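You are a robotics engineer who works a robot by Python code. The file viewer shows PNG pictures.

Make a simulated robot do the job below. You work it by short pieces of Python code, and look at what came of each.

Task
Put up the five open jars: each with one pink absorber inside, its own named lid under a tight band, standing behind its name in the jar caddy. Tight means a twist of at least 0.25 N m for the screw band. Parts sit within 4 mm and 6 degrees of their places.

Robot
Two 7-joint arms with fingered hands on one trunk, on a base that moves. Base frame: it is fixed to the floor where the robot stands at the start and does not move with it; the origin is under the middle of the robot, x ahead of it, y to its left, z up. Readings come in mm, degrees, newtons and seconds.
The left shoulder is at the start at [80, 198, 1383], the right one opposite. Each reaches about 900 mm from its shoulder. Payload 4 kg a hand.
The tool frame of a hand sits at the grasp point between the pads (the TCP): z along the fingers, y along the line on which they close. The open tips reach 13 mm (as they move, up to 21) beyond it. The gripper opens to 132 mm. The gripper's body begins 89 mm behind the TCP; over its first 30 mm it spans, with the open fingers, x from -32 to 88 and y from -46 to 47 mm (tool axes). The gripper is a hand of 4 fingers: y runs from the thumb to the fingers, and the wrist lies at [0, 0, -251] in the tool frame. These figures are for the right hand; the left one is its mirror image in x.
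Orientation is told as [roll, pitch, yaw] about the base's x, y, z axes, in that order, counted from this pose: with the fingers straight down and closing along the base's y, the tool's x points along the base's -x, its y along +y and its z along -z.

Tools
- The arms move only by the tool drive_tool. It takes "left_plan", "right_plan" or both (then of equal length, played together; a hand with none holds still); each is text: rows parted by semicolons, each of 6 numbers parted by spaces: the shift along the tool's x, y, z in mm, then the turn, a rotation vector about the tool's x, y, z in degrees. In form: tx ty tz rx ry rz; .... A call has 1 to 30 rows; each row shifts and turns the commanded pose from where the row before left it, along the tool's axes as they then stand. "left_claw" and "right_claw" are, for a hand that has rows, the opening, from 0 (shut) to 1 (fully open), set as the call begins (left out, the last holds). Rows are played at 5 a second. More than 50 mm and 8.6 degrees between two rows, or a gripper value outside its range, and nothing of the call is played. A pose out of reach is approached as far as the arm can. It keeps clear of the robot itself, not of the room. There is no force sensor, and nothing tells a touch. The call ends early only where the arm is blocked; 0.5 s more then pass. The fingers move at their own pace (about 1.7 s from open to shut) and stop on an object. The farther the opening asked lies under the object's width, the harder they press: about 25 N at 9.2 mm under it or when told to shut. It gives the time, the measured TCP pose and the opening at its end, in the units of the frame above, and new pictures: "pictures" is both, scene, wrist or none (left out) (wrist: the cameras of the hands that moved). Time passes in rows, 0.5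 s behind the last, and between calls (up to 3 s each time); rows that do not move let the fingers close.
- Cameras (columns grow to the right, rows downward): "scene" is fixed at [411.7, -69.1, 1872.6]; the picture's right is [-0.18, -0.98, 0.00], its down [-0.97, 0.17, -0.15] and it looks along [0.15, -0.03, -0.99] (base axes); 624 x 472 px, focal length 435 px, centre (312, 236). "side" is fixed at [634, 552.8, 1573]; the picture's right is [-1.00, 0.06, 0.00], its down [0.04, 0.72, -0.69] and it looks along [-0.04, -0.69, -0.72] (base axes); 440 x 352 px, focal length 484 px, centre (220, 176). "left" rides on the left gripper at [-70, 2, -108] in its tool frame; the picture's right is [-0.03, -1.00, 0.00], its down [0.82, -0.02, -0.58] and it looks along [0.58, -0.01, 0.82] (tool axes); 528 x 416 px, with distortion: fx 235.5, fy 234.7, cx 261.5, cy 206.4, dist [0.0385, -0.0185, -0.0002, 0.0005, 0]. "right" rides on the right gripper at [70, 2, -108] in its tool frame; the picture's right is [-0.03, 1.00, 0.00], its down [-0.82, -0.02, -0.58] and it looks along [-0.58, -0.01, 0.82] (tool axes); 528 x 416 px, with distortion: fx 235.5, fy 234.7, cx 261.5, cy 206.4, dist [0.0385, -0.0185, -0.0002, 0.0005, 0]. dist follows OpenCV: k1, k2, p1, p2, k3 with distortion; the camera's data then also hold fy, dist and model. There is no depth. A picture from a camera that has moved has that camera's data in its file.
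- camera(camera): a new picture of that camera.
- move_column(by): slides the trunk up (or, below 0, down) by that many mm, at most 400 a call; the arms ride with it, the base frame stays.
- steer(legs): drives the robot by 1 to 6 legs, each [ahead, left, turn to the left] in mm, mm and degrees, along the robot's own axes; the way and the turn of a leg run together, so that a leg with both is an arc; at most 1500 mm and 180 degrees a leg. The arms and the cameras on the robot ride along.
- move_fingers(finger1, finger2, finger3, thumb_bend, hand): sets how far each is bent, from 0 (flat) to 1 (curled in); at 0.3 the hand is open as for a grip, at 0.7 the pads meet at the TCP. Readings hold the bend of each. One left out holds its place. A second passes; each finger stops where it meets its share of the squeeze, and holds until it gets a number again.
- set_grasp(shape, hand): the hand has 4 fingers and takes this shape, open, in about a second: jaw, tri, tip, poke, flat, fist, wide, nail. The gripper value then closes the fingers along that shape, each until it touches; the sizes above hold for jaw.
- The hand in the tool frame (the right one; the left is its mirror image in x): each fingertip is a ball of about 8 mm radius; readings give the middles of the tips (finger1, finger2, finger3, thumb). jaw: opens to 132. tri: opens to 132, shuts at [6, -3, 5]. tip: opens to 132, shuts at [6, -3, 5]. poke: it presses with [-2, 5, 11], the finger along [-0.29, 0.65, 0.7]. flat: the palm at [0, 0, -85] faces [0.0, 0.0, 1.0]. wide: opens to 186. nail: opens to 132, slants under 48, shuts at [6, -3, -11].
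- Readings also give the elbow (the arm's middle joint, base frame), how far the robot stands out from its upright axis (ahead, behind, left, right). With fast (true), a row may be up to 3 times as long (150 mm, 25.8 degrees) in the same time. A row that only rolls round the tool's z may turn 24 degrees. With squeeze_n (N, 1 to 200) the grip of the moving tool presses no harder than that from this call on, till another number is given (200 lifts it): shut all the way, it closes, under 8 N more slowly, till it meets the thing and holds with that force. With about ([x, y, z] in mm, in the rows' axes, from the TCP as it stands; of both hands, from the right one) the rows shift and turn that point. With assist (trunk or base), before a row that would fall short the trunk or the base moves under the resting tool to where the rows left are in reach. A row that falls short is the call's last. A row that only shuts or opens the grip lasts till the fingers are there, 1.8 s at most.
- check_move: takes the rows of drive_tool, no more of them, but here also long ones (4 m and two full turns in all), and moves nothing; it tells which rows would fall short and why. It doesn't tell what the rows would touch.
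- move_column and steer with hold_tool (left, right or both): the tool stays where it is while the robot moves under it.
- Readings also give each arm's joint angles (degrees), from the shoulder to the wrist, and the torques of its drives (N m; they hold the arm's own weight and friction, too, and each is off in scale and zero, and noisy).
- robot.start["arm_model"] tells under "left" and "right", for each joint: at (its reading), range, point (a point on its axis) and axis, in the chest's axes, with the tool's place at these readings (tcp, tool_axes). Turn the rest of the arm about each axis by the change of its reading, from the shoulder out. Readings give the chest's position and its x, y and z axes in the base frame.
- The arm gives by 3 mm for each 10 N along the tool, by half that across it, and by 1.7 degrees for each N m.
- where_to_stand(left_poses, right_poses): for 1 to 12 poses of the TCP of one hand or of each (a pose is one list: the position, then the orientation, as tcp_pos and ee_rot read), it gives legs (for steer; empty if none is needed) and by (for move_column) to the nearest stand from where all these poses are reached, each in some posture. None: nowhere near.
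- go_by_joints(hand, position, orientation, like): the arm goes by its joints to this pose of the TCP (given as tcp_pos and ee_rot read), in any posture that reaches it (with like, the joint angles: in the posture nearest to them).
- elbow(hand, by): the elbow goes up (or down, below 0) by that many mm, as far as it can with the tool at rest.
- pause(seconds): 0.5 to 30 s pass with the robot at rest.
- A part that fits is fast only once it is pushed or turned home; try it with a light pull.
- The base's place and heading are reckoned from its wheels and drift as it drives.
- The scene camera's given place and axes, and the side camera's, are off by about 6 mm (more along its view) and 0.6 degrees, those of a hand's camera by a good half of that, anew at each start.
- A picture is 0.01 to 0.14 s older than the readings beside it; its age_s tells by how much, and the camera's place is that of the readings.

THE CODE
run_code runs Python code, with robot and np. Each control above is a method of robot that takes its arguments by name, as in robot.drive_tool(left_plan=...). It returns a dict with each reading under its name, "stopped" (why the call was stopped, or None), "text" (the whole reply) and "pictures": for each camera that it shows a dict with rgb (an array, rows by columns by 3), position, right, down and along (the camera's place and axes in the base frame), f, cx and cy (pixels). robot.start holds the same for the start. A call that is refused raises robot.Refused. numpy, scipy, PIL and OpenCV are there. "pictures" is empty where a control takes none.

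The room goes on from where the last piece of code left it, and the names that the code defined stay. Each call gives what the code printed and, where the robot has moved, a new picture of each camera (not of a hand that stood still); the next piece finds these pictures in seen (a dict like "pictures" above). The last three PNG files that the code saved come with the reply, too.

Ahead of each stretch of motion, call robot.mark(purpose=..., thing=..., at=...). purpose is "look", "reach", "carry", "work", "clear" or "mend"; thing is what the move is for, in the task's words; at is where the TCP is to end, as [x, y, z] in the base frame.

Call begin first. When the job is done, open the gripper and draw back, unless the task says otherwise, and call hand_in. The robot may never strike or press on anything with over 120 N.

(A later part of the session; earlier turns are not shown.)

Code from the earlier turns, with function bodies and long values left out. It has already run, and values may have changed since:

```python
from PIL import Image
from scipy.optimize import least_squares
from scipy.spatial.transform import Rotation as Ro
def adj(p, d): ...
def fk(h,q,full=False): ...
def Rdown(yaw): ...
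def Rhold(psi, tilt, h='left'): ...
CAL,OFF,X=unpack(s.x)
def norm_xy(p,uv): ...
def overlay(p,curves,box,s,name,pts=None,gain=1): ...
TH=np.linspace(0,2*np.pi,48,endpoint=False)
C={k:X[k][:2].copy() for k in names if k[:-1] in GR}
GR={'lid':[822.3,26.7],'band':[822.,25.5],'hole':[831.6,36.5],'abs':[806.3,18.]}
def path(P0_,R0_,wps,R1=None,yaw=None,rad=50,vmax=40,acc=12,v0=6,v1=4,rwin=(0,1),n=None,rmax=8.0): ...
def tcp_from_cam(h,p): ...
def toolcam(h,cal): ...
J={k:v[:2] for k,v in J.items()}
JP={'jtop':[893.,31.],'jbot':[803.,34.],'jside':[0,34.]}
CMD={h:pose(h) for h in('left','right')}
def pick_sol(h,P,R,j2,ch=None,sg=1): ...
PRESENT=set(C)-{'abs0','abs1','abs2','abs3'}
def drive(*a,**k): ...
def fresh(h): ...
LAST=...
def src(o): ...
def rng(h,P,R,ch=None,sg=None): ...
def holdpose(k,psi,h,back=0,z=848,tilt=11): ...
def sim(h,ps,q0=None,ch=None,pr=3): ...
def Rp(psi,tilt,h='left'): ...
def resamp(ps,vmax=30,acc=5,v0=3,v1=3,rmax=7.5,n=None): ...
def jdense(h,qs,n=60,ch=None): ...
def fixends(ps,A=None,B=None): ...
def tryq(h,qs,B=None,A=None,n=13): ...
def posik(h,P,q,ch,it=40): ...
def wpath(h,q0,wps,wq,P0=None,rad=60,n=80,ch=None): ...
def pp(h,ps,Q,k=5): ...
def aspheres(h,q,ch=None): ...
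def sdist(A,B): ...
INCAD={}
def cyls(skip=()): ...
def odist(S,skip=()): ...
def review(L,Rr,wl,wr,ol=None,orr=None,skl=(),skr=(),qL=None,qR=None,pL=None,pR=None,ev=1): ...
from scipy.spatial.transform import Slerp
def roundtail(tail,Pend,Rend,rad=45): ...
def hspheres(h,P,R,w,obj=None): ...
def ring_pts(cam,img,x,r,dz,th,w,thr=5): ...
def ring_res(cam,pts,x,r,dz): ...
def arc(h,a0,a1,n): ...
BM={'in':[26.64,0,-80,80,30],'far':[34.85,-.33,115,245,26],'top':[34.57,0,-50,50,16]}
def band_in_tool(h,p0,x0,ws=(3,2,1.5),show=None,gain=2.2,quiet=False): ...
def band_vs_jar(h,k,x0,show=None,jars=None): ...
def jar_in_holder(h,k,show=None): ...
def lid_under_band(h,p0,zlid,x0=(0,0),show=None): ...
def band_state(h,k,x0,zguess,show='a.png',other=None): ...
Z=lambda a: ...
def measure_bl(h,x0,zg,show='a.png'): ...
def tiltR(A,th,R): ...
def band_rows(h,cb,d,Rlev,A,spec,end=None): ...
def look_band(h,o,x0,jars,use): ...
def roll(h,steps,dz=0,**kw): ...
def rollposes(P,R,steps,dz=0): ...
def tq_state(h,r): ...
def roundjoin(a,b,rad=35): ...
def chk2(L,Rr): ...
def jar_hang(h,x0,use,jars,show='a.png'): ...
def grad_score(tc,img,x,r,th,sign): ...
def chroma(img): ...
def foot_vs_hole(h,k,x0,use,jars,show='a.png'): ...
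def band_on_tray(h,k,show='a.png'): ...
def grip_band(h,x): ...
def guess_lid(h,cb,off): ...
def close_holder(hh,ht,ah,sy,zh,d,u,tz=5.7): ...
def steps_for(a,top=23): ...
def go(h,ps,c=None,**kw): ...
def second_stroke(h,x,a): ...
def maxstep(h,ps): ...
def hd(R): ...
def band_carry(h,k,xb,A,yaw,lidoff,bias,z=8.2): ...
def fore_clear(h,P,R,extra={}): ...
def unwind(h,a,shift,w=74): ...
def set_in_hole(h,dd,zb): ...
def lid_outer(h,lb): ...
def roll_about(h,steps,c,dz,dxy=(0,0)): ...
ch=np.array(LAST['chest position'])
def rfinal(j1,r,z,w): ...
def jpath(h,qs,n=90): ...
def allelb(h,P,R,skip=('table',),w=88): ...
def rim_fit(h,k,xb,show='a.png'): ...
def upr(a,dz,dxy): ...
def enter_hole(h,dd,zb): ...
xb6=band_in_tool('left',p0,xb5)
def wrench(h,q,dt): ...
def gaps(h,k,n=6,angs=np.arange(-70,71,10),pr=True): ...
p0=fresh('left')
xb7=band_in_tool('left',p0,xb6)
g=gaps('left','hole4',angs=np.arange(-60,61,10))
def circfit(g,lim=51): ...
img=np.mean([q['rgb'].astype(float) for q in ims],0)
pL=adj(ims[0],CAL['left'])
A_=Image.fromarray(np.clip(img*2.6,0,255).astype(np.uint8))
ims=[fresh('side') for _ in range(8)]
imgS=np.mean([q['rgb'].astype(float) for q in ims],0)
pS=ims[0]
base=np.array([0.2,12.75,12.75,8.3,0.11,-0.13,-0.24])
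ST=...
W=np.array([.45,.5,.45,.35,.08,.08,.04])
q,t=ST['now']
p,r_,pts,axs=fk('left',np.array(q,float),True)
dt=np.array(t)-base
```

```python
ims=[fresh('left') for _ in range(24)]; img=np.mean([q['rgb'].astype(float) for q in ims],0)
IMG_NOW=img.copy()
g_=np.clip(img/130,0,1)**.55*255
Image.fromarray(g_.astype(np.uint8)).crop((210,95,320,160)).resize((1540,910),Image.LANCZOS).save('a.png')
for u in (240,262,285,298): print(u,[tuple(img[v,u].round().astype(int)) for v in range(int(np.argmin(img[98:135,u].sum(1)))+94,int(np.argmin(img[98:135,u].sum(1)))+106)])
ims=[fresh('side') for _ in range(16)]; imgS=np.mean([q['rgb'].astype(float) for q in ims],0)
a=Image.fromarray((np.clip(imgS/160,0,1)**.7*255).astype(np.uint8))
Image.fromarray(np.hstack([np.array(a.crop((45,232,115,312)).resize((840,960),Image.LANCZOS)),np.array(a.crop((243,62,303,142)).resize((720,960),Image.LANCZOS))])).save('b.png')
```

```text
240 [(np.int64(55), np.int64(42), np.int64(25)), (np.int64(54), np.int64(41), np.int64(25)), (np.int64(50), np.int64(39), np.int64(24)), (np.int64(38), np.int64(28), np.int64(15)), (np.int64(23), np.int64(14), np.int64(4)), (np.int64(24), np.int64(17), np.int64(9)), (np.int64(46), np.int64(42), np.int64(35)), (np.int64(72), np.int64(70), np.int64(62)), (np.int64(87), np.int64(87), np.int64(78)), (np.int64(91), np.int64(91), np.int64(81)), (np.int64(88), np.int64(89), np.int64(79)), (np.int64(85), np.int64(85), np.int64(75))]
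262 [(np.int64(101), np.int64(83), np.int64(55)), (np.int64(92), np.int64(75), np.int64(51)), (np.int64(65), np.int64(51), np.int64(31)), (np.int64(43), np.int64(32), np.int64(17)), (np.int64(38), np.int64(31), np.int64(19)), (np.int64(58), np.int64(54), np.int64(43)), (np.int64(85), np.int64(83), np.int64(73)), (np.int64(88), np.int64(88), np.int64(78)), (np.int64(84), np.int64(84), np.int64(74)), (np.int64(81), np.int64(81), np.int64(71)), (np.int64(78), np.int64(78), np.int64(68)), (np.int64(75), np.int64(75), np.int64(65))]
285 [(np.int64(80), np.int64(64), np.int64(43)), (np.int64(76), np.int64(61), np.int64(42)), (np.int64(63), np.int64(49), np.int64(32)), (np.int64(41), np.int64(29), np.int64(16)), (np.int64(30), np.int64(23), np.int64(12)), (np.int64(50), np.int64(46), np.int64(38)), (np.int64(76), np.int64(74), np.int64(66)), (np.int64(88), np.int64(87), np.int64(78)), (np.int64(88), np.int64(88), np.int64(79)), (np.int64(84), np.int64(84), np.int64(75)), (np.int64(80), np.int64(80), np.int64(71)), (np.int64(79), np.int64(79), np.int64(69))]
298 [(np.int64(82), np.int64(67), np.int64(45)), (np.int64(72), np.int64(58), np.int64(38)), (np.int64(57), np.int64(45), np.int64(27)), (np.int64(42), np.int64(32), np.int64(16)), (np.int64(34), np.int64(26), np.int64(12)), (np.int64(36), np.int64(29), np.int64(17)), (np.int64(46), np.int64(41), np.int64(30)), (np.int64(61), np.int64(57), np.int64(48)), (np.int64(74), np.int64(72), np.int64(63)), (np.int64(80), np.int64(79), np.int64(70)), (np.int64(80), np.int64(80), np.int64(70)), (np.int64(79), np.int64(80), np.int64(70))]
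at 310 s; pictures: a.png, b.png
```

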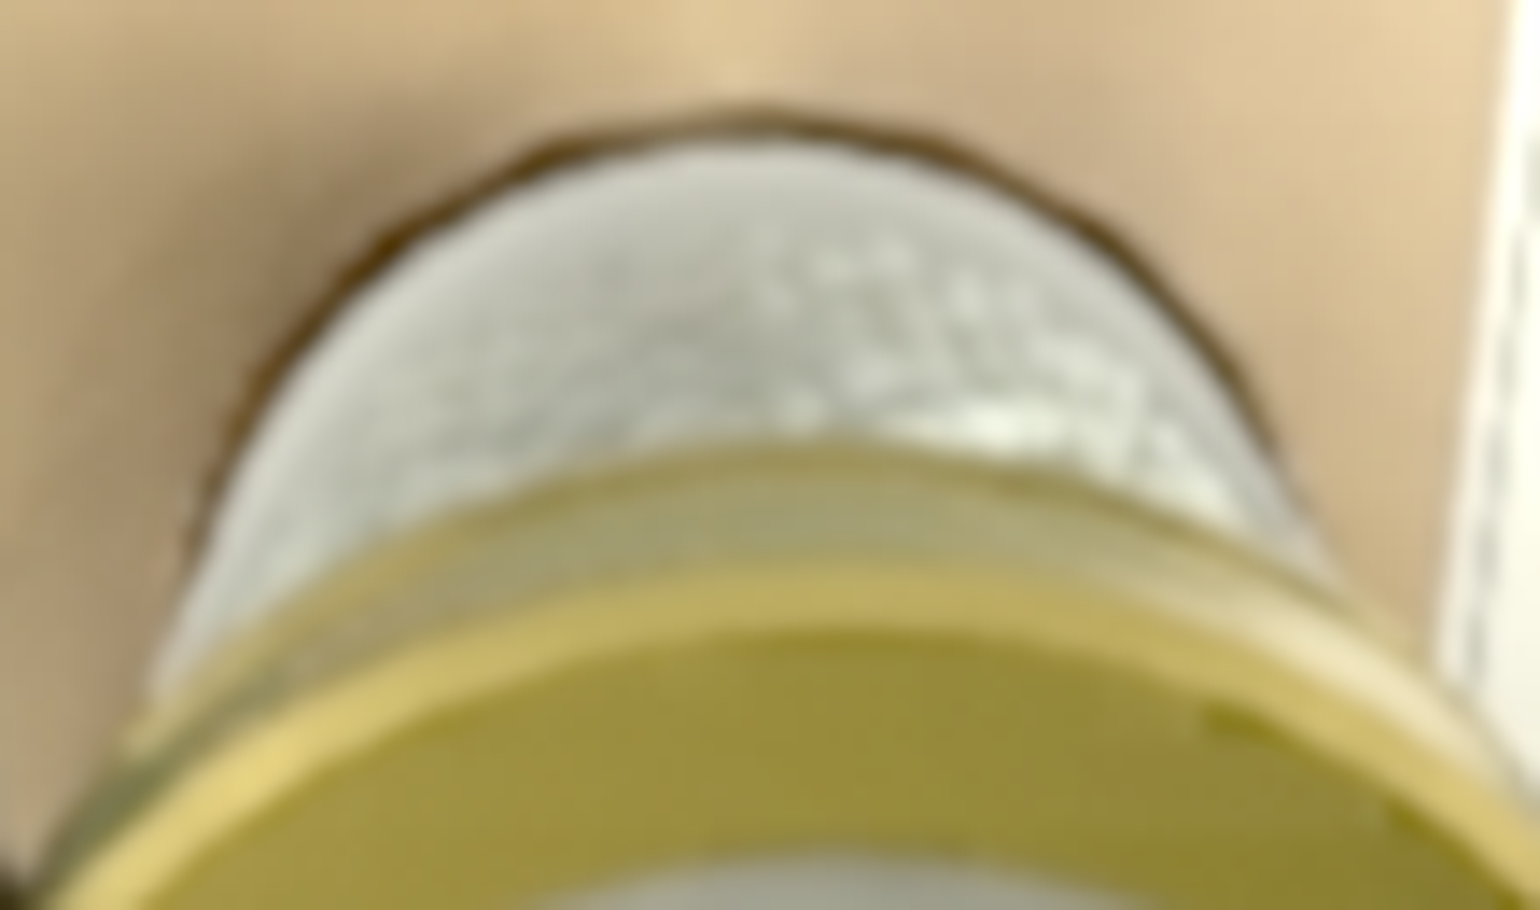

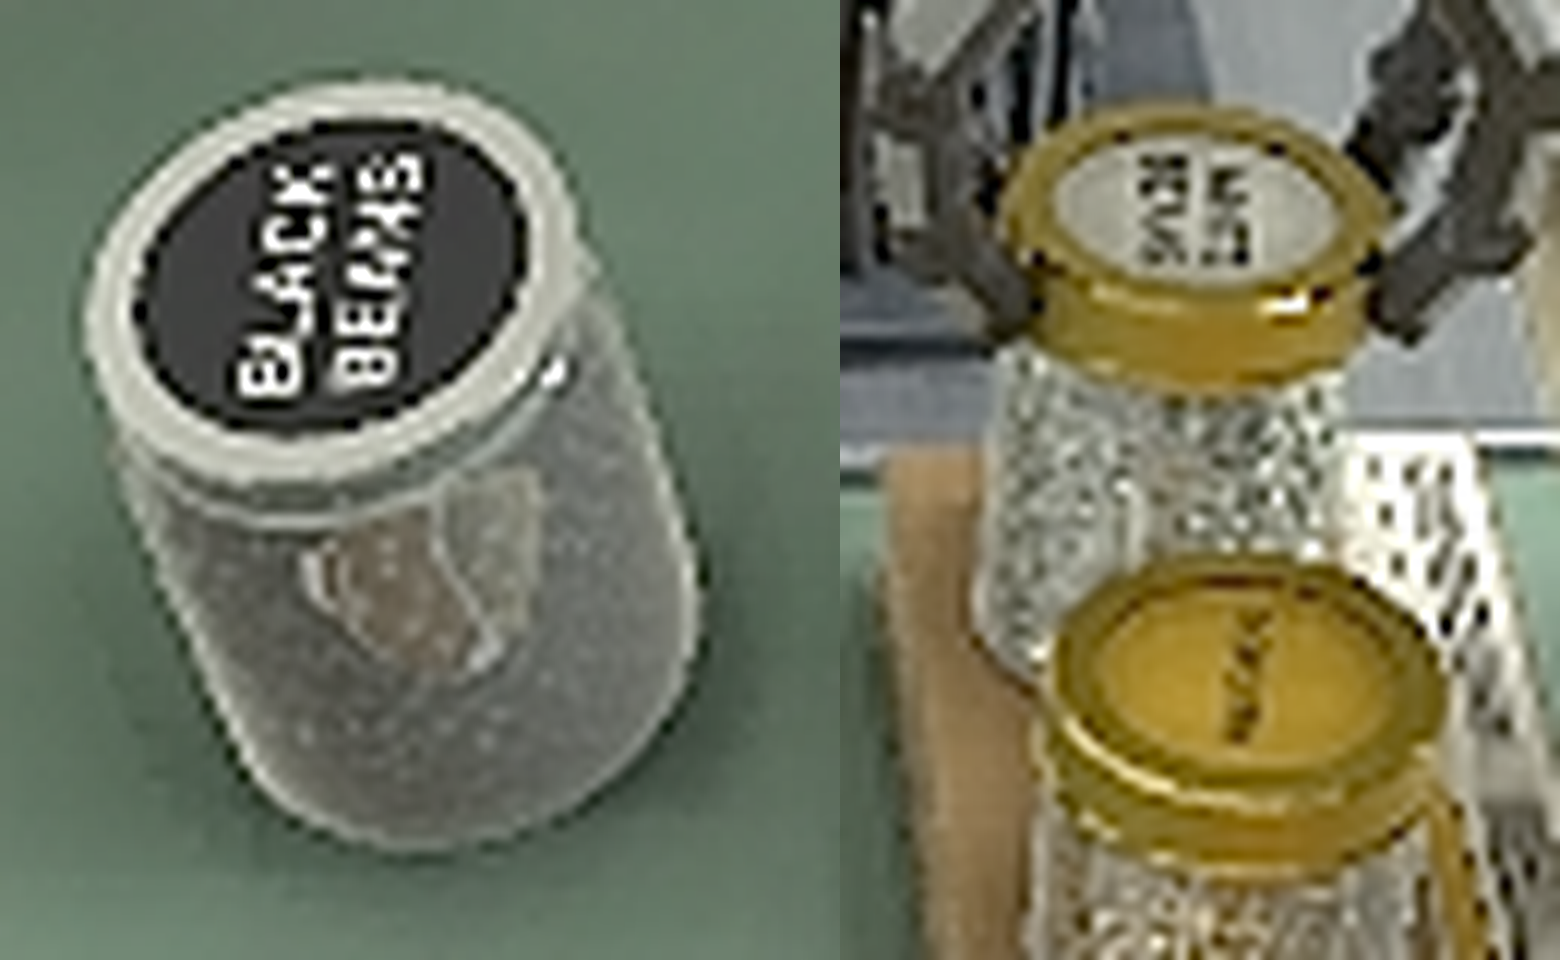

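```python
p0=fresh('left'); P_,Rm=tcp_from_cam('left',p0); tc=toolcam('left',CAL); tc['rgb']=IMG_NOW
g=Rm.T@(np.r_[C['hole3'],908]-P_); n=Rm.T@np.array([0,0,-1.]); tl=np.degrees([-n[1],n[0]]); print('expected Y top',g.round(1),tl.round(2))
x=np.r_[g,tl]
for w in (3,2,1.5):
    E1=ring_pts(tc,IMG_NOW,x,34.57,0,np.radians(np.linspace(-80,80,36)),w,3)
    E2=ring_pts(tc,IMG_NOW,x,26.64,0,np.radians(np.linspace(100,260,30)),min(w,1.5),2)
    s=least_squares(lambda y:np.r_[ring_res(tc,E1,np.r_[y,tl],34.7,0)],x[:3],loss='soft_l1',f_scale=.2); x[:3]=s.x
print('Y top in tool',x.round(2),len(E1),np.abs(s.fun).mean().round(2),'-> true tcp',(np.r_[C['hole3'],908]-Rm@x[:3]).round(1),'read',P_.round(1))
overlay(tc,[x[:3]+Ro.from_rotvec(np.radians([*tl,0])).apply(np.c_[r_*np.cos(TH),r_*np.sin(TH),0*TH]) for r_ in(26.64,34.7)],(210,235,320,330),10,'a.png',E1,2.2)
def backp(p,uv,z):
    xy=norm_xy(p,np.array([uv],float))[0]; v=p['right']*xy[0]+p['down']*xy[1]+p['along']; return p['position']+v*(z-p['position'][2])/v[2]
for z in(836,831):
    A_,B_=backp(pL,(198.5,75),z),backp(pL,(364.5,74.2),z); print(z,A_.round(1),B_.round(1),np.linalg.norm(A_-B_).round(1))
A_,B_=backp(pL,(207.8,71.3),801),backp(pL,(349.8,70.5),801); print(801,A_.round(1),B_.round(1),np.linalg.norm(A_-B_).round(1))
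pS2=adj(pS,CAL['side'])
A_,B_=backp(pS2,(260+222/15-.5,265+338/15-.5),836),backp(pS2,(260+1285/15-.5,265+298/15-.5),836); print('side top',A_.round(1),B_.round(1),np.linalg.norm(A_-B_).round(1))
A_,B_=backp(pS2,(260+192/15-.5,265+500/15-.5),801),backp(pS2,(260+1218/15-.5,265+458/15-.5),801); print('side bottom',A_.round(1),B_.round(1),np.linalg.norm(A_-B_).round(1))
```

```text
expected Y top [107.6  -2.2  17.8] [-0.18  1.72]
Y top in tool [101.67  -2.    14.12  -0.18   1.72] 35 0.22 -> true tcp [ 462.  -353.2  925.1] read [ 462.  -359.   929.1]
836 [ 510.8 -410.5  836. ] [ 387.3 -410.4  836. ] 123.6
831 [ 511.9 -410.2  831. ] [ 385.3 -410.   831. ] 126.6
801 [ 510.2 -410.6  801. ] [ 387.2 -410.6  801. ] 123.1
side top [510.2 117.7 836. ] [386.9 118.4 836. ] 123.2
side bottom [510.8 118.5 801. ] [388.3 118.8 801. ] 122.5
at 310 s; pictures: a.png
```

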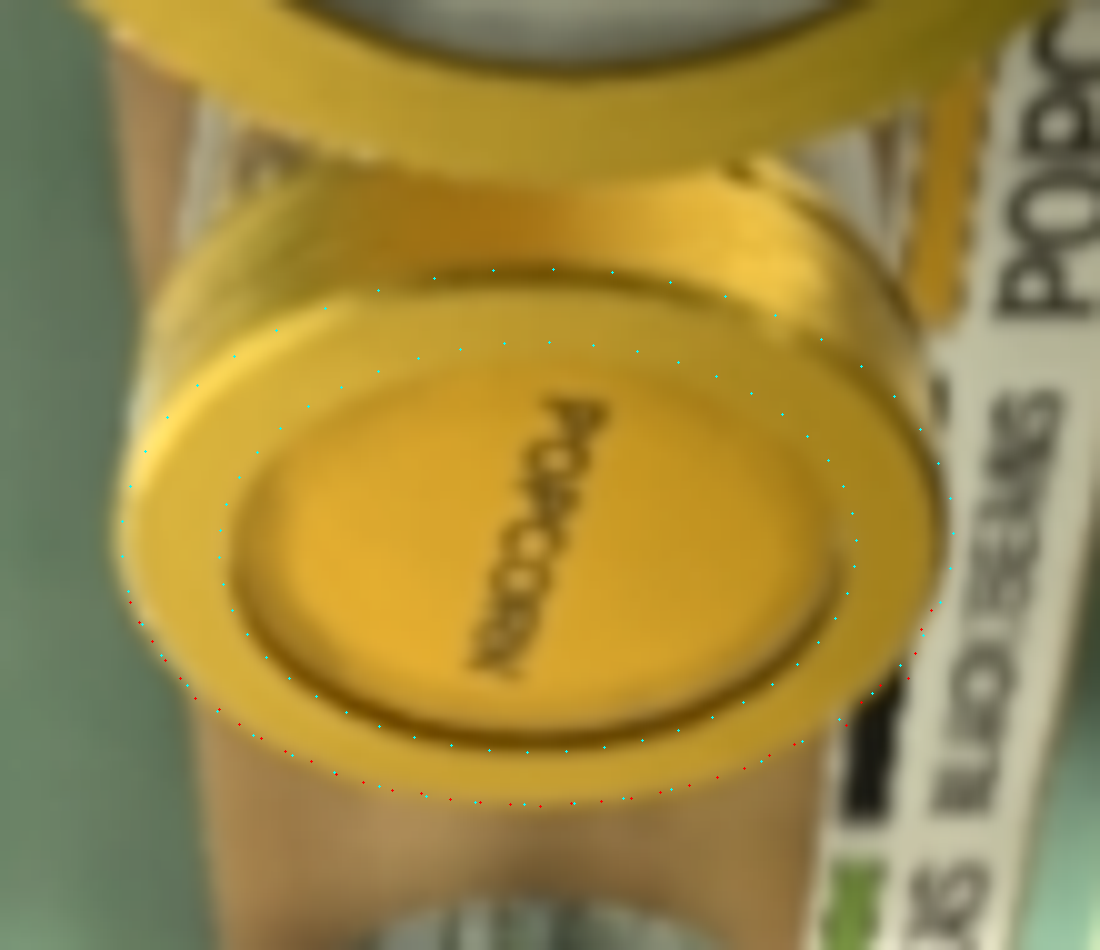

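```python
ft=np.array([6.2,.2,92.8]); ax=ft-np.array([.65,-.9,-4.3]); ax/=np.linalg.norm(ax)
def Qof(ax): v=np.cross(ax,[0,0,1.]); return Ro.from_rotvec(v/np.linalg.norm(v)*np.arcsin(np.linalg.norm(v))).as_matrix()
Qj=Qof(ax); P,R=CMD['left']; Fc=P+R@ft; print(Fc)
def jarpose(F,yaw): Rn=Rdown(yaw)@Qj; return np.array(F)-Rn@ft,Rn
F1=np.array([462.5,-355.2,Fc[2]]); P1,R1=jarpose(F1,290); sl=Slerp([0,1],Ro.from_matrix([R,R1]))
ps=[]
for a,b in((.15,.6),(.45,.9),(.78,1),(1,1)):
    Rn=sl(a).as_matrix(); ps.append((Fc+(F1-Fc)*b-Rn@ft,Rn))
print(maxstep('left',ps))
robot.mark(purpose='mend',thing='white beans jar, stood upright in the mouth of its caddy hole',at=P1.round().tolist())
r=go('left',ps)
def footforce(r,base):
    q=r['left_joint angles']; p,r_,pts,axs=fk('left',np.array(q,float),True); dt=np.array(r['left_joint torques'])-base
    X=p+r_@np.array([5,0,95.]); Jm=np.cross(axs,(X-pts)/1000); F=np.linalg.lstsq(Jm/W[:,None],-dt/W,rcond=None)[0]; print('force on foot',F.round(1),'res',((Jm@F+dt)/W).round(1)); return F
footforce(r,base)
```

```text
[ 460.31675442 -356.70838475  834.14304611]
(np.float64(2.0), np.float64(7.27))
t 311.0 stopped None chest [196.4, -161.7, 1307.9]
  left [466.1, -354.7, 929.3] [-0.6, -3.5, -70.0] err [2.5, 1.0, 2.2] [-0.2, -0.12, -0.02] w 58.4 
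    q [-63.4, -17.9, 88.4, 36.4, 48.1, -130.0, 130.8] tq [-0.32, 12.77, 13.16, 8.06, 0.21, -0.08, -0.28] 
    tips [[-18.8, 36.7, 3.7], [17.9, 37.4, 3.5], [17.5, -39.2, 3.1], [-18.8, -37.0, 4.8]]
force on foot [ 0.4 -0.  -0.3] res [-0.8 -0.   0.7 -0.8 -0.2  0.1 -1. ]
at 311 s; pictures: scene, left, side
```

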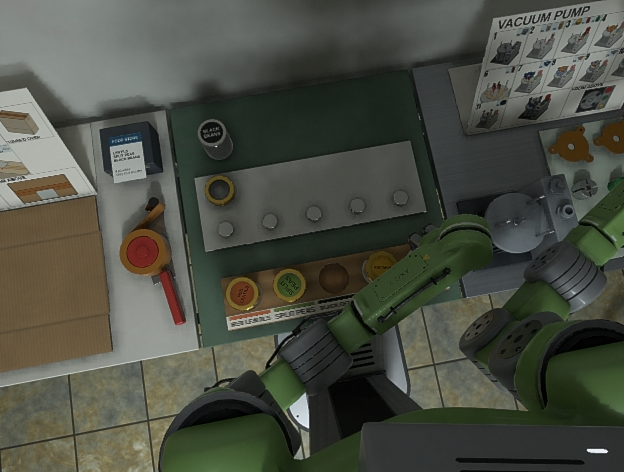

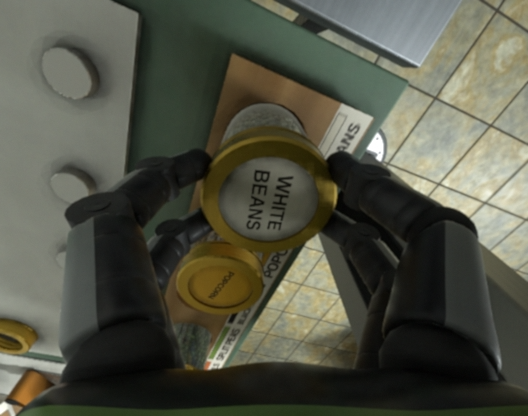

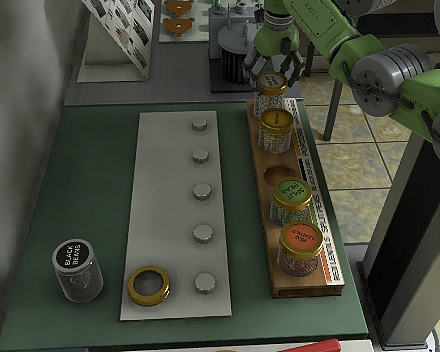

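```python
p0=fresh('left'); xb8=band_in_tool('left',p0,xb7)
d=rim_fit('left','hole4',xb8)
g=gaps('left','hole4',angs=np.arange(-60,61,10)); circfit(g)
```

```text
left band [ 0.85 -0.93 -4.03 -0.67  2.01] res 0.196 [30, 24, 15]
 foot [ 5.6 -0.2 93. ] 43 hole [ 5.1  0.  92. ] 19 expected [ 4.7  0.8 92. ] foot-hole (base) [-0.3  0.3 -1. ] true-cmd [ 1.  -0.2  1.1]
ang [-60 -50 -40 -30 -20 -10   0  10  20  30  40  50  60] 
jar [34.1 34.1 34.1 34.2 34.3 34.3 34.3 34.7 34.9 35.  35.  35.2 35.3] 
rim [34.8 34.6 34.7 34.5 34.4 35.4 35.6 35.4 36.  36.2 36.8 37.  37.3] 
gap [0.6 0.6 0.6 0.4 0.2 1.1 1.3 0.7 1.1 1.2 1.8 1.8 2. ]
jar r0, right, toward camera [34.94  0.77 -0.46]
rim r0, right, toward camera [36.63  1.61 -1.3 ]
gap r0, right, toward camera [ 1.69  0.85 -0.84]
at 311 s; pictures: a.png
```

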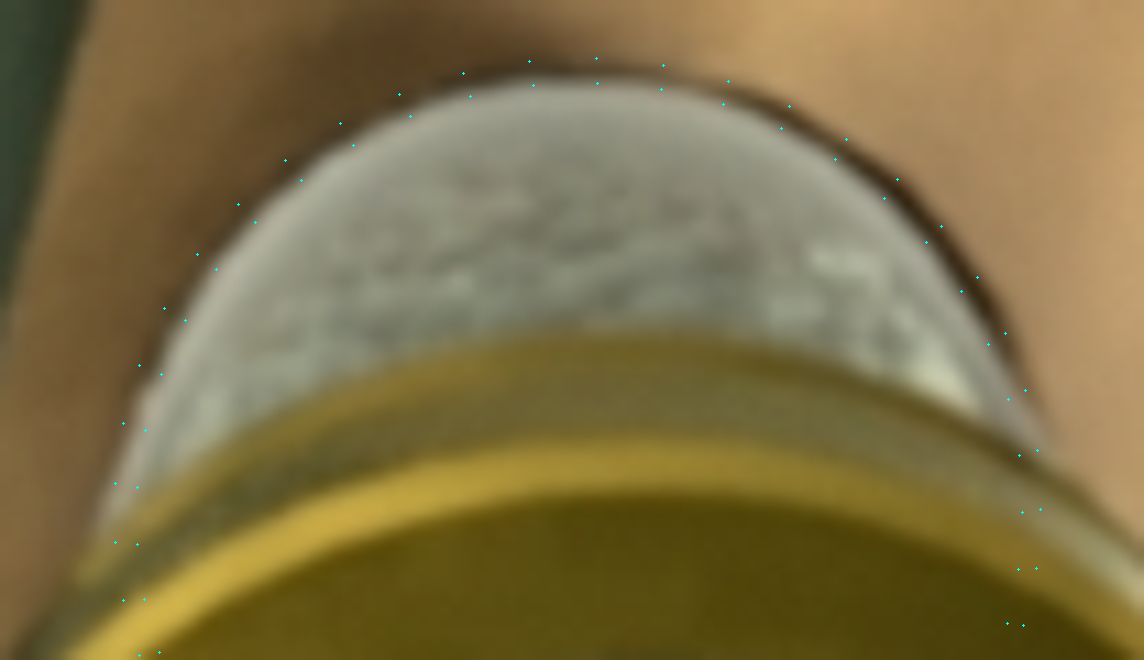

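```python
ft=np.array([5.6,-.2,93.]); ax=ft-np.array([.85,-.93,-4.0]); ax/=np.linalg.norm(ax); Qj=Qof(ax)
P,R=CMD['left']; Fc=P+R@ft; u_=np.array([np.cos(np.radians(155)),np.sin(np.radians(155)),0]); e0=2.0
ps=[jarpose(Fc+u_*s+[0,0,dz],y) for s,dz,y in((.6,-1.3,289),(1,-2.8,287),(1.2,-4.3,284),(1.5,-5.5,280),(1.9,-6.2,276),(2.3,-6.7,273),(2.5,-7,271))]
robot.mark(purpose='mend',thing='white beans jar, twisted into its caddy hole',at=ps[-1][0].round().tolist())
r=go('left',ps); F=footforce(r,base); print('extra',r['left_tcp_pos'][2]-CMD['left'][0][2]-e0)
```

```text
t 312.7 stopped None chest [196.8, -161.7, 1307.8]
  left [461.9, -356.3, 922.2] [-0.2, -2.9, -88.6] err [0.9, -0.4, 2.1] [-0.09, -0.23, 0.4] w 58.4 
    q [-63.6, -16.8, 85.5, 38.2, 49.3, -131.3, 113.4] tq [-0.12, 11.98, 12.1, 8.13, 0.41, 0.21, -0.27] 
    tips [[-18.8, 36.7, 3.7], [18.0, 36.3, 3.6], [17.5, -39.2, 3.1], [-18.8, -37.0, 4.8]]
force on foot [0.5 1.1 1.9] res [ 0.2 -0.6  0.   0.6  0.   0.  -0.8]
extra 0.059397007768097865
at 313 s; pictures: scene, left, side
```

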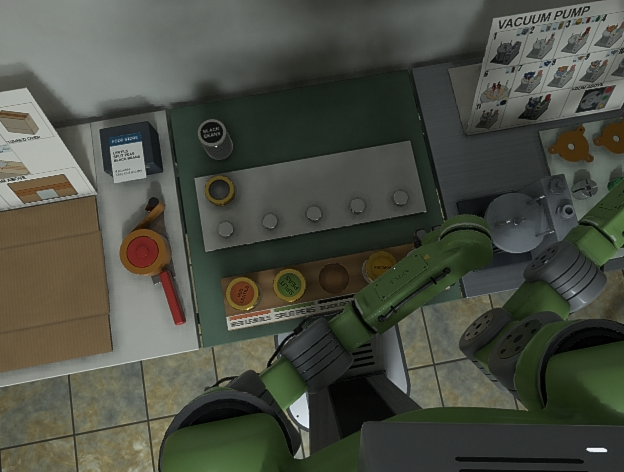

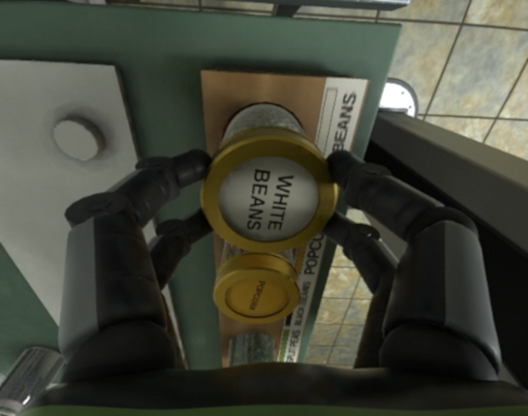

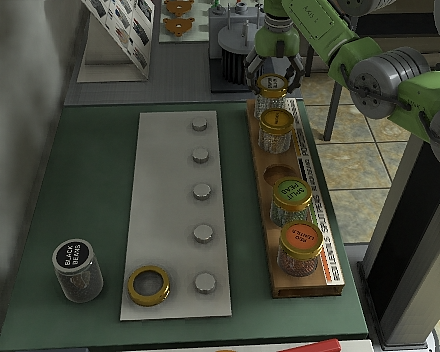

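```python
P,R=CMD['left']
robot.mark(purpose='carry',thing='white beans jar to its place in the jar caddy',at=(P+[.4,.6,-19.5]).round().tolist())
r=go('left',[(P+np.r_[np.array([.4,.6])*min(1,z/9),-z],R) for z in(4,9.5,14.3,17.6,19.6)]); F=footforce(r,base)
```

```text
t 314.1 stopped None chest [196.5, -161.4, 1307.9]
  left [462.2, -356.3, 904.1] [-0.3, -3.1, -88.6] err [0.8, -1.0, 3.6] [-0.29, -0.14, 0.4] w 58.6 
    q [-63.5, -16.4, 80.9, 41.2, 48.0, -129.1, 111.8] tq [-1.71, 11.38, 11.03, 6.67, 0.73, 0.33, -0.17] 
    tips [[-18.8, 36.7, 3.7], [18.0, 36.3, 3.6], [17.5, -39.2, 3.1], [-18.8, -37.0, 4.8]]
force on foot [1.7 1.1 4.2] res [-2.2  0.6  0.5 -1.1 -0.6  0.   1.5]
at 314 s; pictures: scene, left, side
```

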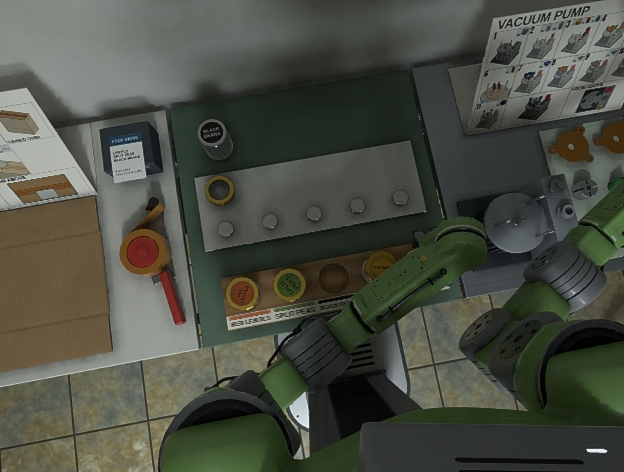

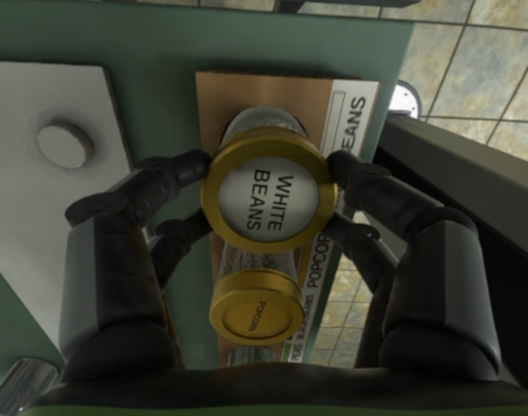

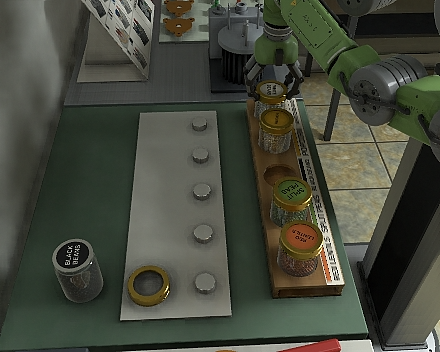

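```python
INCAD['W']=C['hole4']; PRESENT.discard('hole4'); ch=np.array(LAST['chest position'])
for psi in (46,50,53,56,60):
    for tilt in (11.5,15):
        P,R=holdpose('K',psi,'right',0,847,tilt); P=P+[2.5,.7,0]
        try: print(psi,tilt,P.round(),fore_clear('right',P,R))
        except Exception as e: print(psi,tilt,'none')
rng('left',np.r_[C['band0'],823],Rdown(-20),sg=-1); rng('left',np.r_[J['K'],922],Rdown(43),sg=-1)
print(CMD['right'][0],LAST['right_joint angles'])
```

```text
46 11.5 [848.  73. 848.] (-32, [(25, 22, 15, ('cY', 42)), (25, 22, 15, ('cY', 42)), (25, 18, 20, ('cY', 34)), (25, 14, 26, ('cY', 27)), (27, 7, 33, ('cY', 20))])
46 15 [848.  73. 848.] (-32, [(22, 25, 18, ('cY', 43)), (22, 25, 18, ('cY', 43)), (22, 21, 24, ('cY', 35)), (23, 15, 31, ('cY', 28)), (26, 7, 38, ('cY', 21))])
50 11.5 [848.  73. 848.] (-30, [(28, 18, 16, ('cY', 43)), (28, 14, 22, ('cY', 36)), (29, 8, 28, ('cY', 29)), (32, 0, 37, ('cY', 22)), (43, -23, 48, ('cY', 22))])
50 15 [848.  73. 848.] (-30, [(24, 22, 19, ('cY', 44)), (25, 17, 25, ('cY', 37)), (26, 11, 32, ('cY', 30)), (30, 0, 41, ('cY', 23)), (43, -24, 54, ('cY', 23))])
53 11.5 [848.  73. 848.] (-29, [(31, 13, 18, ('cY', 46)), (31, 13, 18, ('cY', 46)), (31, 9, 24, ('cY', 38)), (31, 9, 24, ('cY', 38)), (33, 1, 31, ('cY', 31))])
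53 15 [848.  73. 848.] (-29, [(27, 21, 15, ('cY', 53)), (27, 21, 15, ('cY', 53)), (27, 18, 21, ('cY', 46)), (28, 13, 27, ('cY', 39)), (30, 5, 34, ('cY', 32))])
56 11.5 [848.  73. 848.] (-27, [(35, 9, 15, ('cY', 56)), (35, 9, 15, ('cY', 56)), (35, 6, 21, ('cY', 49)), (36, 0, 27, ('cY', 42)), (48, -23, 39, ('cY', 42))])
56 15 [848.  73. 848.] (-27, [(30, 16, 17, ('cY', 56)), (30, 12, 23, ('cY', 49)), (32, 6, 29, ('cY', 42)), (37, -6, 40, ('cY', 35)), (42, -17, 45, ('cY', 35))])
60 11.5 [849.  73. 848.] (-25, [(48, -7, 15, ('cY', 76)), (48, -7, 15, ('cY', 76)), (47, -8, 19, ('cY', 69)), (53, -17, 20, ('cY', 76)), (51, -15, 23, ('cY', 69))])
60 15 [849.  73. 848.] (-26, [(37, 9, 16, ('cY', 69)), (37, 9, 16, ('cY', 69)), (37, 5, 21, ('cY', 62)), (38, 0, 28, ('cY', 54)), (50, -23, 39, ('cY', 54))])
    -1 [[7, -6, 76, 19, 34, -108, 98], [7, -4, 61, 39, 40, -118, 103], [7, 20, 4, 85, 54, -140, 117]]
    -1 [[4, 35, 44, 18, 41, -119, 170], [4, 36, 51, 5, 37, -112, 166], [4, 59, -22, 72, 54, -140, -177]]
[ 785. -835. 1210.] [56.1, 5.8, 67.2, 28.7, 109.8, -46.5, -9.7]
at 314 s; pictures: none, as the robot has not moved
```

```python
Pl,Rl=CMD['left']; Pr,Rr_=CMD['right']; qR=np.array(LAST['right_joint angles'])
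Pb=np.r_[C['band0']+[-.3,-.6],823.2]; Rb=Rdown(-20)
LP=[(Pl,Rl)]*2+path(Pl,Rl,[Pl+[0,0,62],np.r_[Pb[:2]-[6,10],930],np.r_[Pb[:2],872],Pb],yaw=69,R1=Rb,rwin=(.08,.8),vmax=40,acc=8,rad=[30,45,20],v0=5,v1=2.5); print(len(LP))
Pw=np.array([803,-165,935.]); Rw=Rhold(52,10,'right'); qw=pick_sol('right',Pw,Rw,-18,sg=-1); print(qw.round())
sw,Qs=wpath('right',qR,[(848,-660,1195),(876,-470,1125),(858,-300,1020),Pw],[(113,-51,-13),(113,-57,-12),(111,-60,-8),qw[4:]],P0=Pr,rad=90)
sw=fixends(sw,A=(Pr,Rr_),B=(Pw,Rw))
RP=resamp(sw,vmax=44,acc=7,v0=5,v1=4,rmax=7.5); print(len(RP))
N=max(len(LP),len(RP)+5); RP=[(Pr,Rr_)]*(N-len(RP))+RP; LP=LP+[LP[-1]]*(N-len(LP)); print(N)
_=review(LP,RP,81,88,skl=('table',),ev=1)
print(maxstep('left',LP),maxstep('right',RP)); chk2(LP,RP)
```

```text
23
[  0. -19.  54.  52.  96. -61.  20.]
23
28
0 L [461, -355, 901] [-64, -17, 81, 41, 48, -129, 111] ('cW', 5) | R [785, -835, 1210] [56, 6, 67, 29, 110, -47, -10] ('block', 57) | LR 56
1 L [461, -355, 901] [-64, -17, 81, 41, 48, -129, 111] ('cW', 5) | R [785, -835, 1210] [56, 6, 67, 29, 110, -47, -10] ('block', 57) | LR 56
2 L [461, -355, 909] [-64, -17, 82, 41, 49, -131, 112] ('cW', 5) | R [785, -835, 1210] [56, 6, 67, 29, 110, -47, -10] ('block', 57) | LR 56
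3 L [461, -355, 926] [-64, -16, 85, 39, 51, -133, 114] ('cW', 10) | R [785, -835, 1210] [56, 6, 67, 29, 110, -47, -10] ('block', 57) | LR 51
4 L [463, -352, 949] [-63, -17, 89, 38, 54, -138, 117] ('cW', 30) | R [785, -835, 1210] [56, 6, 67, 29, 110, -47, -10] ('block', 57) | LR 43
5 L [477, -329, 961] [-60, -21, 94, 38, 56, -140, 120] ('cW', 41) | R [788, -827, 1209] [56, 5, 67, 29, 110, -47, -10] ('block', 56) | LR 64
6 L [497, -296, 958] [-55, -27, 95, 43, 57, -142, 122] ('cY', 37) | R [793, -813, 1208] [55, 3, 68, 30, 110, -47, -10] ('block', 56) | LR 102
7 L [517, -263, 956] [-50, -31, 95, 48, 59, -144, 124] ('cY', 35) | R [800, -793, 1206] [53, 1, 69, 32, 111, -48, -11] ('block', 56) | LR 140
8 L [537, -229, 953] [-44, -34, 95, 52, 60, -145, 125] ('cY', 32) | R [810, -766, 1204] [51, -1, 69, 33, 112, -48, -12] ('block', 53) | LR 171
9 L [557, -196, 951] [-38, -36, 95, 54, 60, -145, 125] ('cY', 39) | R [821, -733, 1201] [49, -3, 70, 35, 113, -49, -13] ('block', 53) | LR 196
10 L [577, -162, 948] [-32, -37, 95, 55, 60, -145, 124] ('cY', 62) | R [834, -694, 1196] [46, -6, 71, 37, 114, -50, -14] ('block', 53) | LR 218
11 L [597, -129, 946] [-26, -36, 94, 55, 60, -145, 124] ('cY', 95) | R [845, -654, 1188] [43, -9, 71, 39, 114, -51, -14] ('block', 52) | LR 232
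12 L [618, -95, 943] [-20, -35, 93, 54, 59, -145, 123] ('cG', 91) | R [854, -613, 1176] [40, -11, 71, 40, 115, -53, -14] ('block', 51) | LR 240
13 L [638, -62, 941] [-14, -32, 91, 52, 59, -145, 123] ('cG', 97) | R [861, -573, 1163] [37, -13, 72, 41, 115, -54, -15] ('block', 49) | LR 246
14 L [658, -28, 938] [-9, -27, 89, 50, 58, -144, 123] ('cG', 112) | R [866, -533, 1148] [34, -15, 71, 41, 115, -55, -15] ('block', 45) | LR 249
15 L [678, 5, 936] [-4, -22, 86, 47, 57, -143, 122] ('K', 98) | R [870, -493, 1131] [30, -16, 71, 42, 116, -57, -15] ('block', 46) | LR 250
16 L [698, 39, 933] [1, -16, 83, 43, 55, -141, 122] ('K', 77) | R [871, -455, 1112] [27, -17, 70, 42, 116, -58, -15] ('block', 53) | LR 248
17 L [717, 71, 924] [5, -10, 77, 41, 53, -139, 119] ('K', 63) | R [870, -417, 1092] [24, -19, 70, 41, 116, -59, -15] ('pump', 50) | LR 248
18 L [727, 87, 894] [6, -6, 69, 42, 49, -133, 113] ('band0', 56) | R [866, -380, 1069] [21, -20, 69, 41, 116, -59, -14] ('pump', 44) | LR 251
19 L [729, 90, 865] [7, -4, 63, 43, 46, -128, 109] ('band0', 29) | R [862, -344, 1047] [18, -20, 68, 40, 116, -60, -14] ('pump', 40) | LR 254
20 L [729, 90, 843] [7, -3, 60, 44, 43, -124, 107] ('band0', 12) | R [854, -308, 1025] [15, -21, 68, 39, 115, -61, -13] ('pump', 41) | LR 258
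21 L [729, 90, 829] [7, -3, 57, 44, 42, -122, 105] ('band0', 6) | R [845, -272, 1002] [11, -21, 67, 38, 114, -61, -11] ('pump', 47) | LR 258
22 L [729, 90, 823] [7, -3, 56, 44, 41, -121, 104] ('tray', 2) | R [833, -239, 982] [8, -22, 69, 36, 111, -61, -6] ('cW', 49) | LR 226
23 L [729, 90, 823] [7, -3, 56, 44, 41, -121, 104] ('tray', 2) | R [823, -213, 965] [6, -23, 70, 34, 108, -61, -1] ('cW', 47) | LR 201
24 L [729, 90, 823] [7, -3, 56, 44, 41, -121, 104] ('tray', 2) | R [815, -194, 953] [3, -24, 71, 33, 106, -61, 3] ('cW', 48) | LR 183
25 L [729, 90, 823] [7, -3, 56, 44, 41, -121, 104] ('tray', 2) | R [809, -180, 944] [2, -24, 72, 32, 104, -60, 7] ('cW', 48) | LR 168
26 L [729, 90, 823] [7, -3, 56, 44, 41, -121, 104] ('tray', 2) | R [805, -170, 938] [1, -24, 73, 31, 103, -60, 9] ('cW', 49) | LR 157
27 L [729, 90, 823] [7, -3, 56, 44, 41, -121, 104] ('tray', 2) | R [803, -165, 935] [0, -24, 73, 30, 102, -60, 10] ('cW', 49) | LR 152
(np.float64(39.1), np.float64(5.71)) (np.float64(43.0), np.float64(6.4))
28 1 ['every row is in reach']
at 314 s; pictures: scene, side
```

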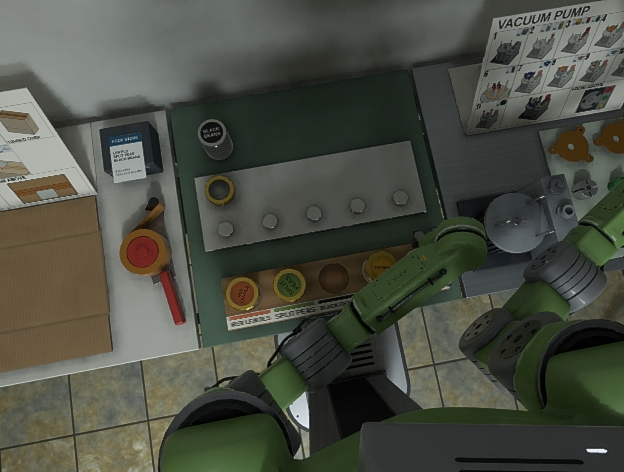

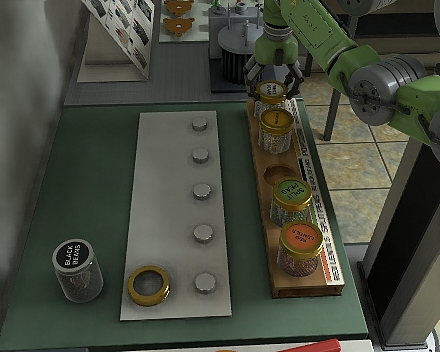

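```python
LP=[(Pl,Rl)]*2+path(Pl,Rl,[Pl+[0,0,62],[625,-205,950],np.r_[Pb[:2]-[3,10],930],np.r_[Pb[:2],872],Pb],yaw=69,R1=Rb,rwin=(.08,.8),vmax=40,acc=8,rad=[30,110,45,20],v0=5,v1=2.5); print(len(LP))
RP=resamp(sw,vmax=44,acc=7,v0=5,v1=4,rmax=7.5); RP=[(Pr,Rr_)]*3+RP
N=max(len(LP),len(RP)); LP=LP+[LP[-1]]*(N-len(LP)); RP=RP+[RP[-1]]*(N-len(RP))
_=review(LP,RP,81,88,skl=('table',),ev=2)
for i in(-1,-5,-8): print(allelb('right',*RP[i]))
QL=sim('left',LP,pr=0); QR=sim('right',RP,pr=0)
m=min(sdist(np.r_[hspheres('left',*LP[i],81),aspheres('left',QL[i])],np.r_[hspheres('right',*RP[i],88),aspheres('right',QR[i])]) for i in range(N)); print(m,QL[:,1].min())
assert m>35 and QL[:,1].min()>-30
robot.mark(purpose='reach',thing='last screw band',at=Pb.round().tolist())
r=drive(LP,RP,lc=81)
```

```text
23
0 L [461, -355, 901] [-64, -17, 81, 41, 48, -129, 111] ('cW', 5) | R [785, -835, 1210] [56, 6, 67, 29, 110, -47, -10] ('block', 57) | LR 56
2 L [461, -355, 909] [-64, -17, 82, 41, 49, -131, 113] ('cW', 5) | R [785, -835, 1210] [56, 6, 67, 29, 110, -47, -10] ('block', 57) | LR 56
4 L [464, -353, 950] [-63, -16, 89, 37, 54, -138, 117] ('cW', 32) | R [793, -813, 1208] [55, 3, 68, 30, 110, -47, -10] ('block', 56) | LR 36
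6 L [514, -307, 958] [-54, -21, 93, 38, 56, -140, 119] ('cY', 38) | R [810, -766, 1204] [51, -1, 69, 33, 112, -48, -12] ('block', 53) | LR 98
8 L [572, -252, 954] [-43, -22, 93, 39, 56, -140, 120] ('cY', 38) | R [834, -694, 1196] [46, -6, 71, 37, 114, -50, -14] ('block', 53) | LR 175
10 L [620, -189, 949] [-32, -22, 93, 39, 55, -139, 120] ('cY', 81) | R [854, -613, 1176] [40, -11, 71, 40, 115, -53, -14] ('block', 51) | LR 213
12 L [655, -118, 944] [-21, -22, 92, 39, 54, -139, 120] ('tray', 122) | R [866, -533, 1148] [34, -15, 71, 41, 115, -55, -15] ('block', 45) | LR 235
14 L [682, -44, 939] [-11, -21, 91, 39, 53, -138, 120] ('band0', 113) | R [871, -455, 1112] [27, -17, 70, 42, 116, -58, -15] ('block', 53) | LR 250
16 L [708, 31, 933] [0, -14, 86, 36, 52, -136, 120] ('K', 67) | R [866, -380, 1069] [21, -20, 69, 41, 116, -59, -14] ('pump', 44) | LR 252
18 L [728, 86, 896] [6, -7, 75, 36, 47, -130, 110] ('K', 57) | R [854, -308, 1025] [15, -21, 68, 39, 115, -61, -13] ('pump', 41) | LR 256
20 L [729, 90, 844] [7, -5, 66, 37, 41, -121, 105] ('band0', 12) | R [833, -239, 982] [8, -22, 69, 36, 111, -61, -6] ('cW', 49) | LR 224
22 L [729, 90, 823] [7, -4, 62, 37, 39, -117, 103] ('tray', 2) | R [815, -194, 953] [3, -24, 71, 33, 106, -61, 3] ('cW', 48) | LR 183
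24 L [729, 90, 823] [7, -4, 62, 37, 39, -117, 103] ('tray', 2) | R [805, -170, 938] [1, -24, 73, 31, 103, -60, 9] ('cW', 49) | LR 157
25 L [729, 90, 823] [7, -4, 62, 37, 39, -117, 103] ('tray', 2) | R [803, -165, 935] [0, -24, 73, 30, 102, -60, 10] ('cW', 49) | LR 152
(0, [(-24, 81, 17, ('cW', 60)), (-23, 87, 6, ('cW', 67)), (-18, 53, 51, ('cW', 29)), (3, 3, 89, ('cW', -6))])
(5, [(-24, 82, 16, ('cW', 65)), (-23, 89, 5, ('cW', 73)), (-19, 55, 50, ('cW', 32)), (0, 10, 85, ('cW', -2))])
(14, [(-23, 82, 18, ('pump', 51)), (-22, 89, 7, ('pump', 56)), (-16, 54, 52, ('pump', 35)), (4, 7, 88, ('cW', 8))])
36.1994566010203 -22.45832921922903
t 321.5 stopped None chest [194.3, -158.9, 1314.9]
  left [731.1, 88.2, 823.1] [-0.4, -0.2, -19.9] err [2.1, -2.2, -0.1] [-0.44, -0.05, 0.1] w 81.1 
    q [6.5, -3.8, 63.0, 34.8, 38.7, -115.3, 102.1] tq [-0.23, 12.45, 10.64, 6.9, 0.15, -0.18, -0.23] 
    tips [[-18.4, 49.3, 5.3], [18.3, 48.0, 4.9], [18.1, -49.0, 5.2], [-18.3, -47.7, 4.7]]
  right [801.6, -164.9, 935.4] [1.2, 80.1, -126.7] err [-1.4, 0.1, 0.4] [-0.05, -0.23, 0.12] w 85.6 
    q [0.5, -23.3, 70.5, 32.0, 102.2, -60.6, 10.0] tq [-0.58, 6.25, 10.27, 8.07, 0.78, 0.27, 0.03] 
    tips [[17.9, 52.3, 5.8], [-18.4, 51.9, 5.6], [-17.7, -52.3, 5.2], [18.9, -52.3, 5.1]]
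at 321 s; pictures: scene, right, left, side
```

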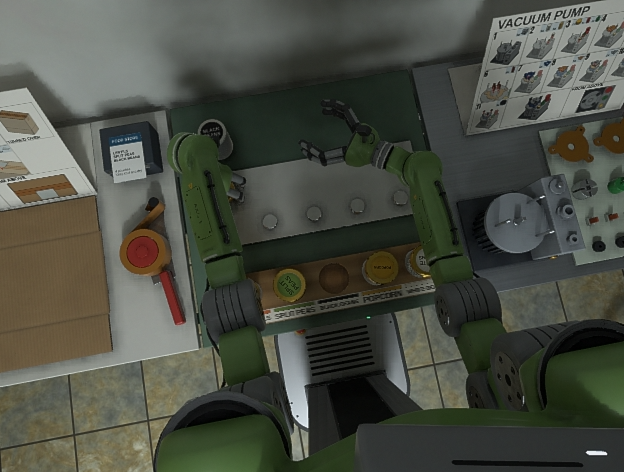

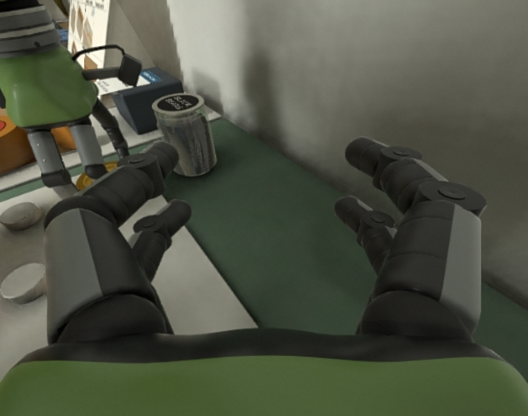

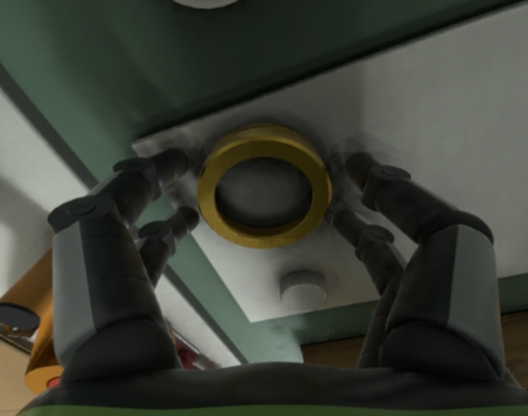

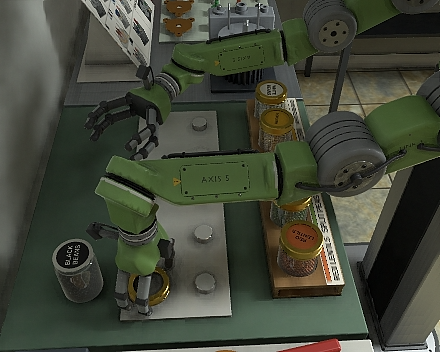

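```python
ch=np.array(LAST['chest position'])
x=band_on_tray('left','band0')
```

```text
left true tcp [729.8  89.1 823. ] rot [ -0.42  -0.05 -19.98] true-read [-0.57  1.6  -0.89  0.    0.    0.  ] true-cmd [ 0.8 -1.3 -0.2] sd [0.55 0.24 1.5 ]
    [('band0', '', 23, 23)]
expected [ 1.1  1.6 -2.2]
left band [ 1.07  1.68 -2.05 -0.72 -0.63] res 0.071 [30, 26, 15]
at 321 s; pictures: a.png
```

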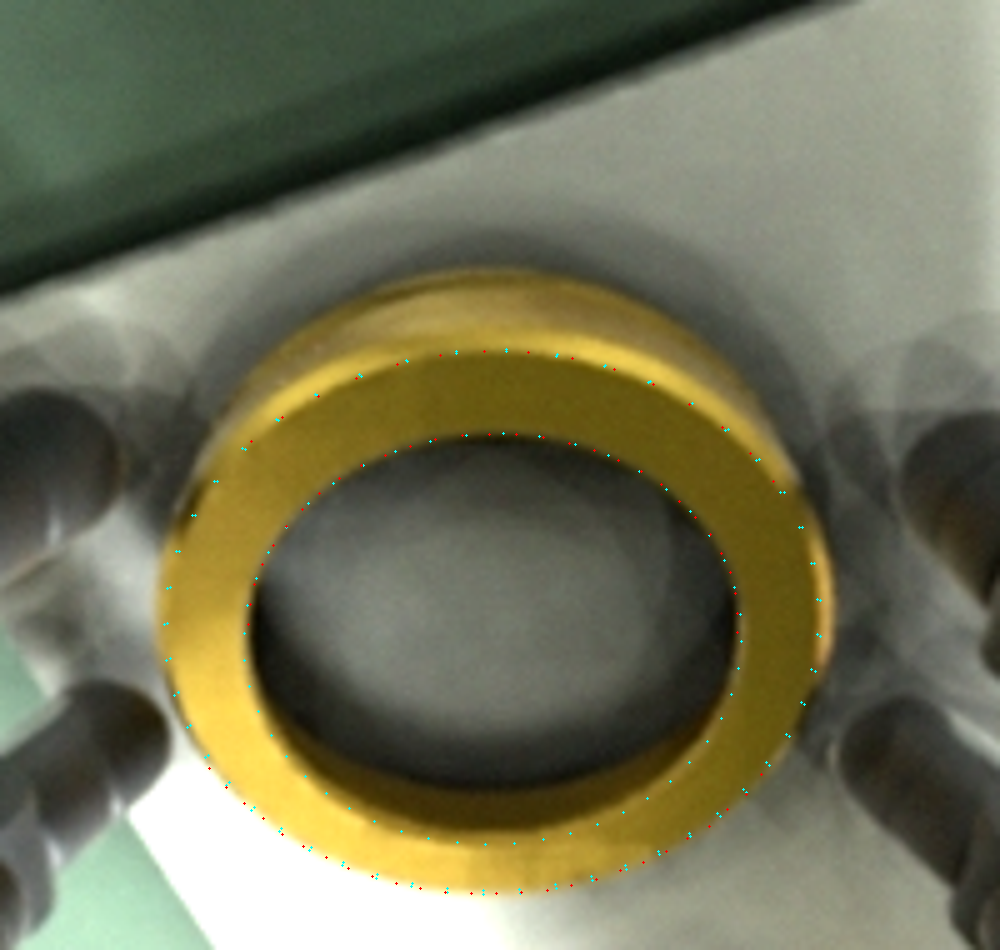

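```python
robot.mark(purpose='reach',thing='last screw band',at=(CMD['left'][0]+CMD['left'][1]@np.r_[x[:2],0]).round().tolist())
r=grip_band('left',x)
```

```text
t 322.7 stopped None chest [194.3, -158.8, 1314.9]
  left [730.3, 89.6, 823.0] [-0.4, -0.2, -19.9] err [1.6, -2.6, -0.1] [-0.44, -0.05, 0.1] w 58.6 
    q [6.8, -3.6, 62.8, 34.7, 38.6, -115.2, 101.8] tq [-0.25, 12.57, 11.08, 7.08, 0.1, -0.27, -0.22] 
    tips [[-18.2, 38.0, 5.1], [17.7, 36.3, 4.8], [18.2, -37.7, 5.0], [-19.0, -36.6, 5.6]]
at 323 s; pictures: scene, left, side
```

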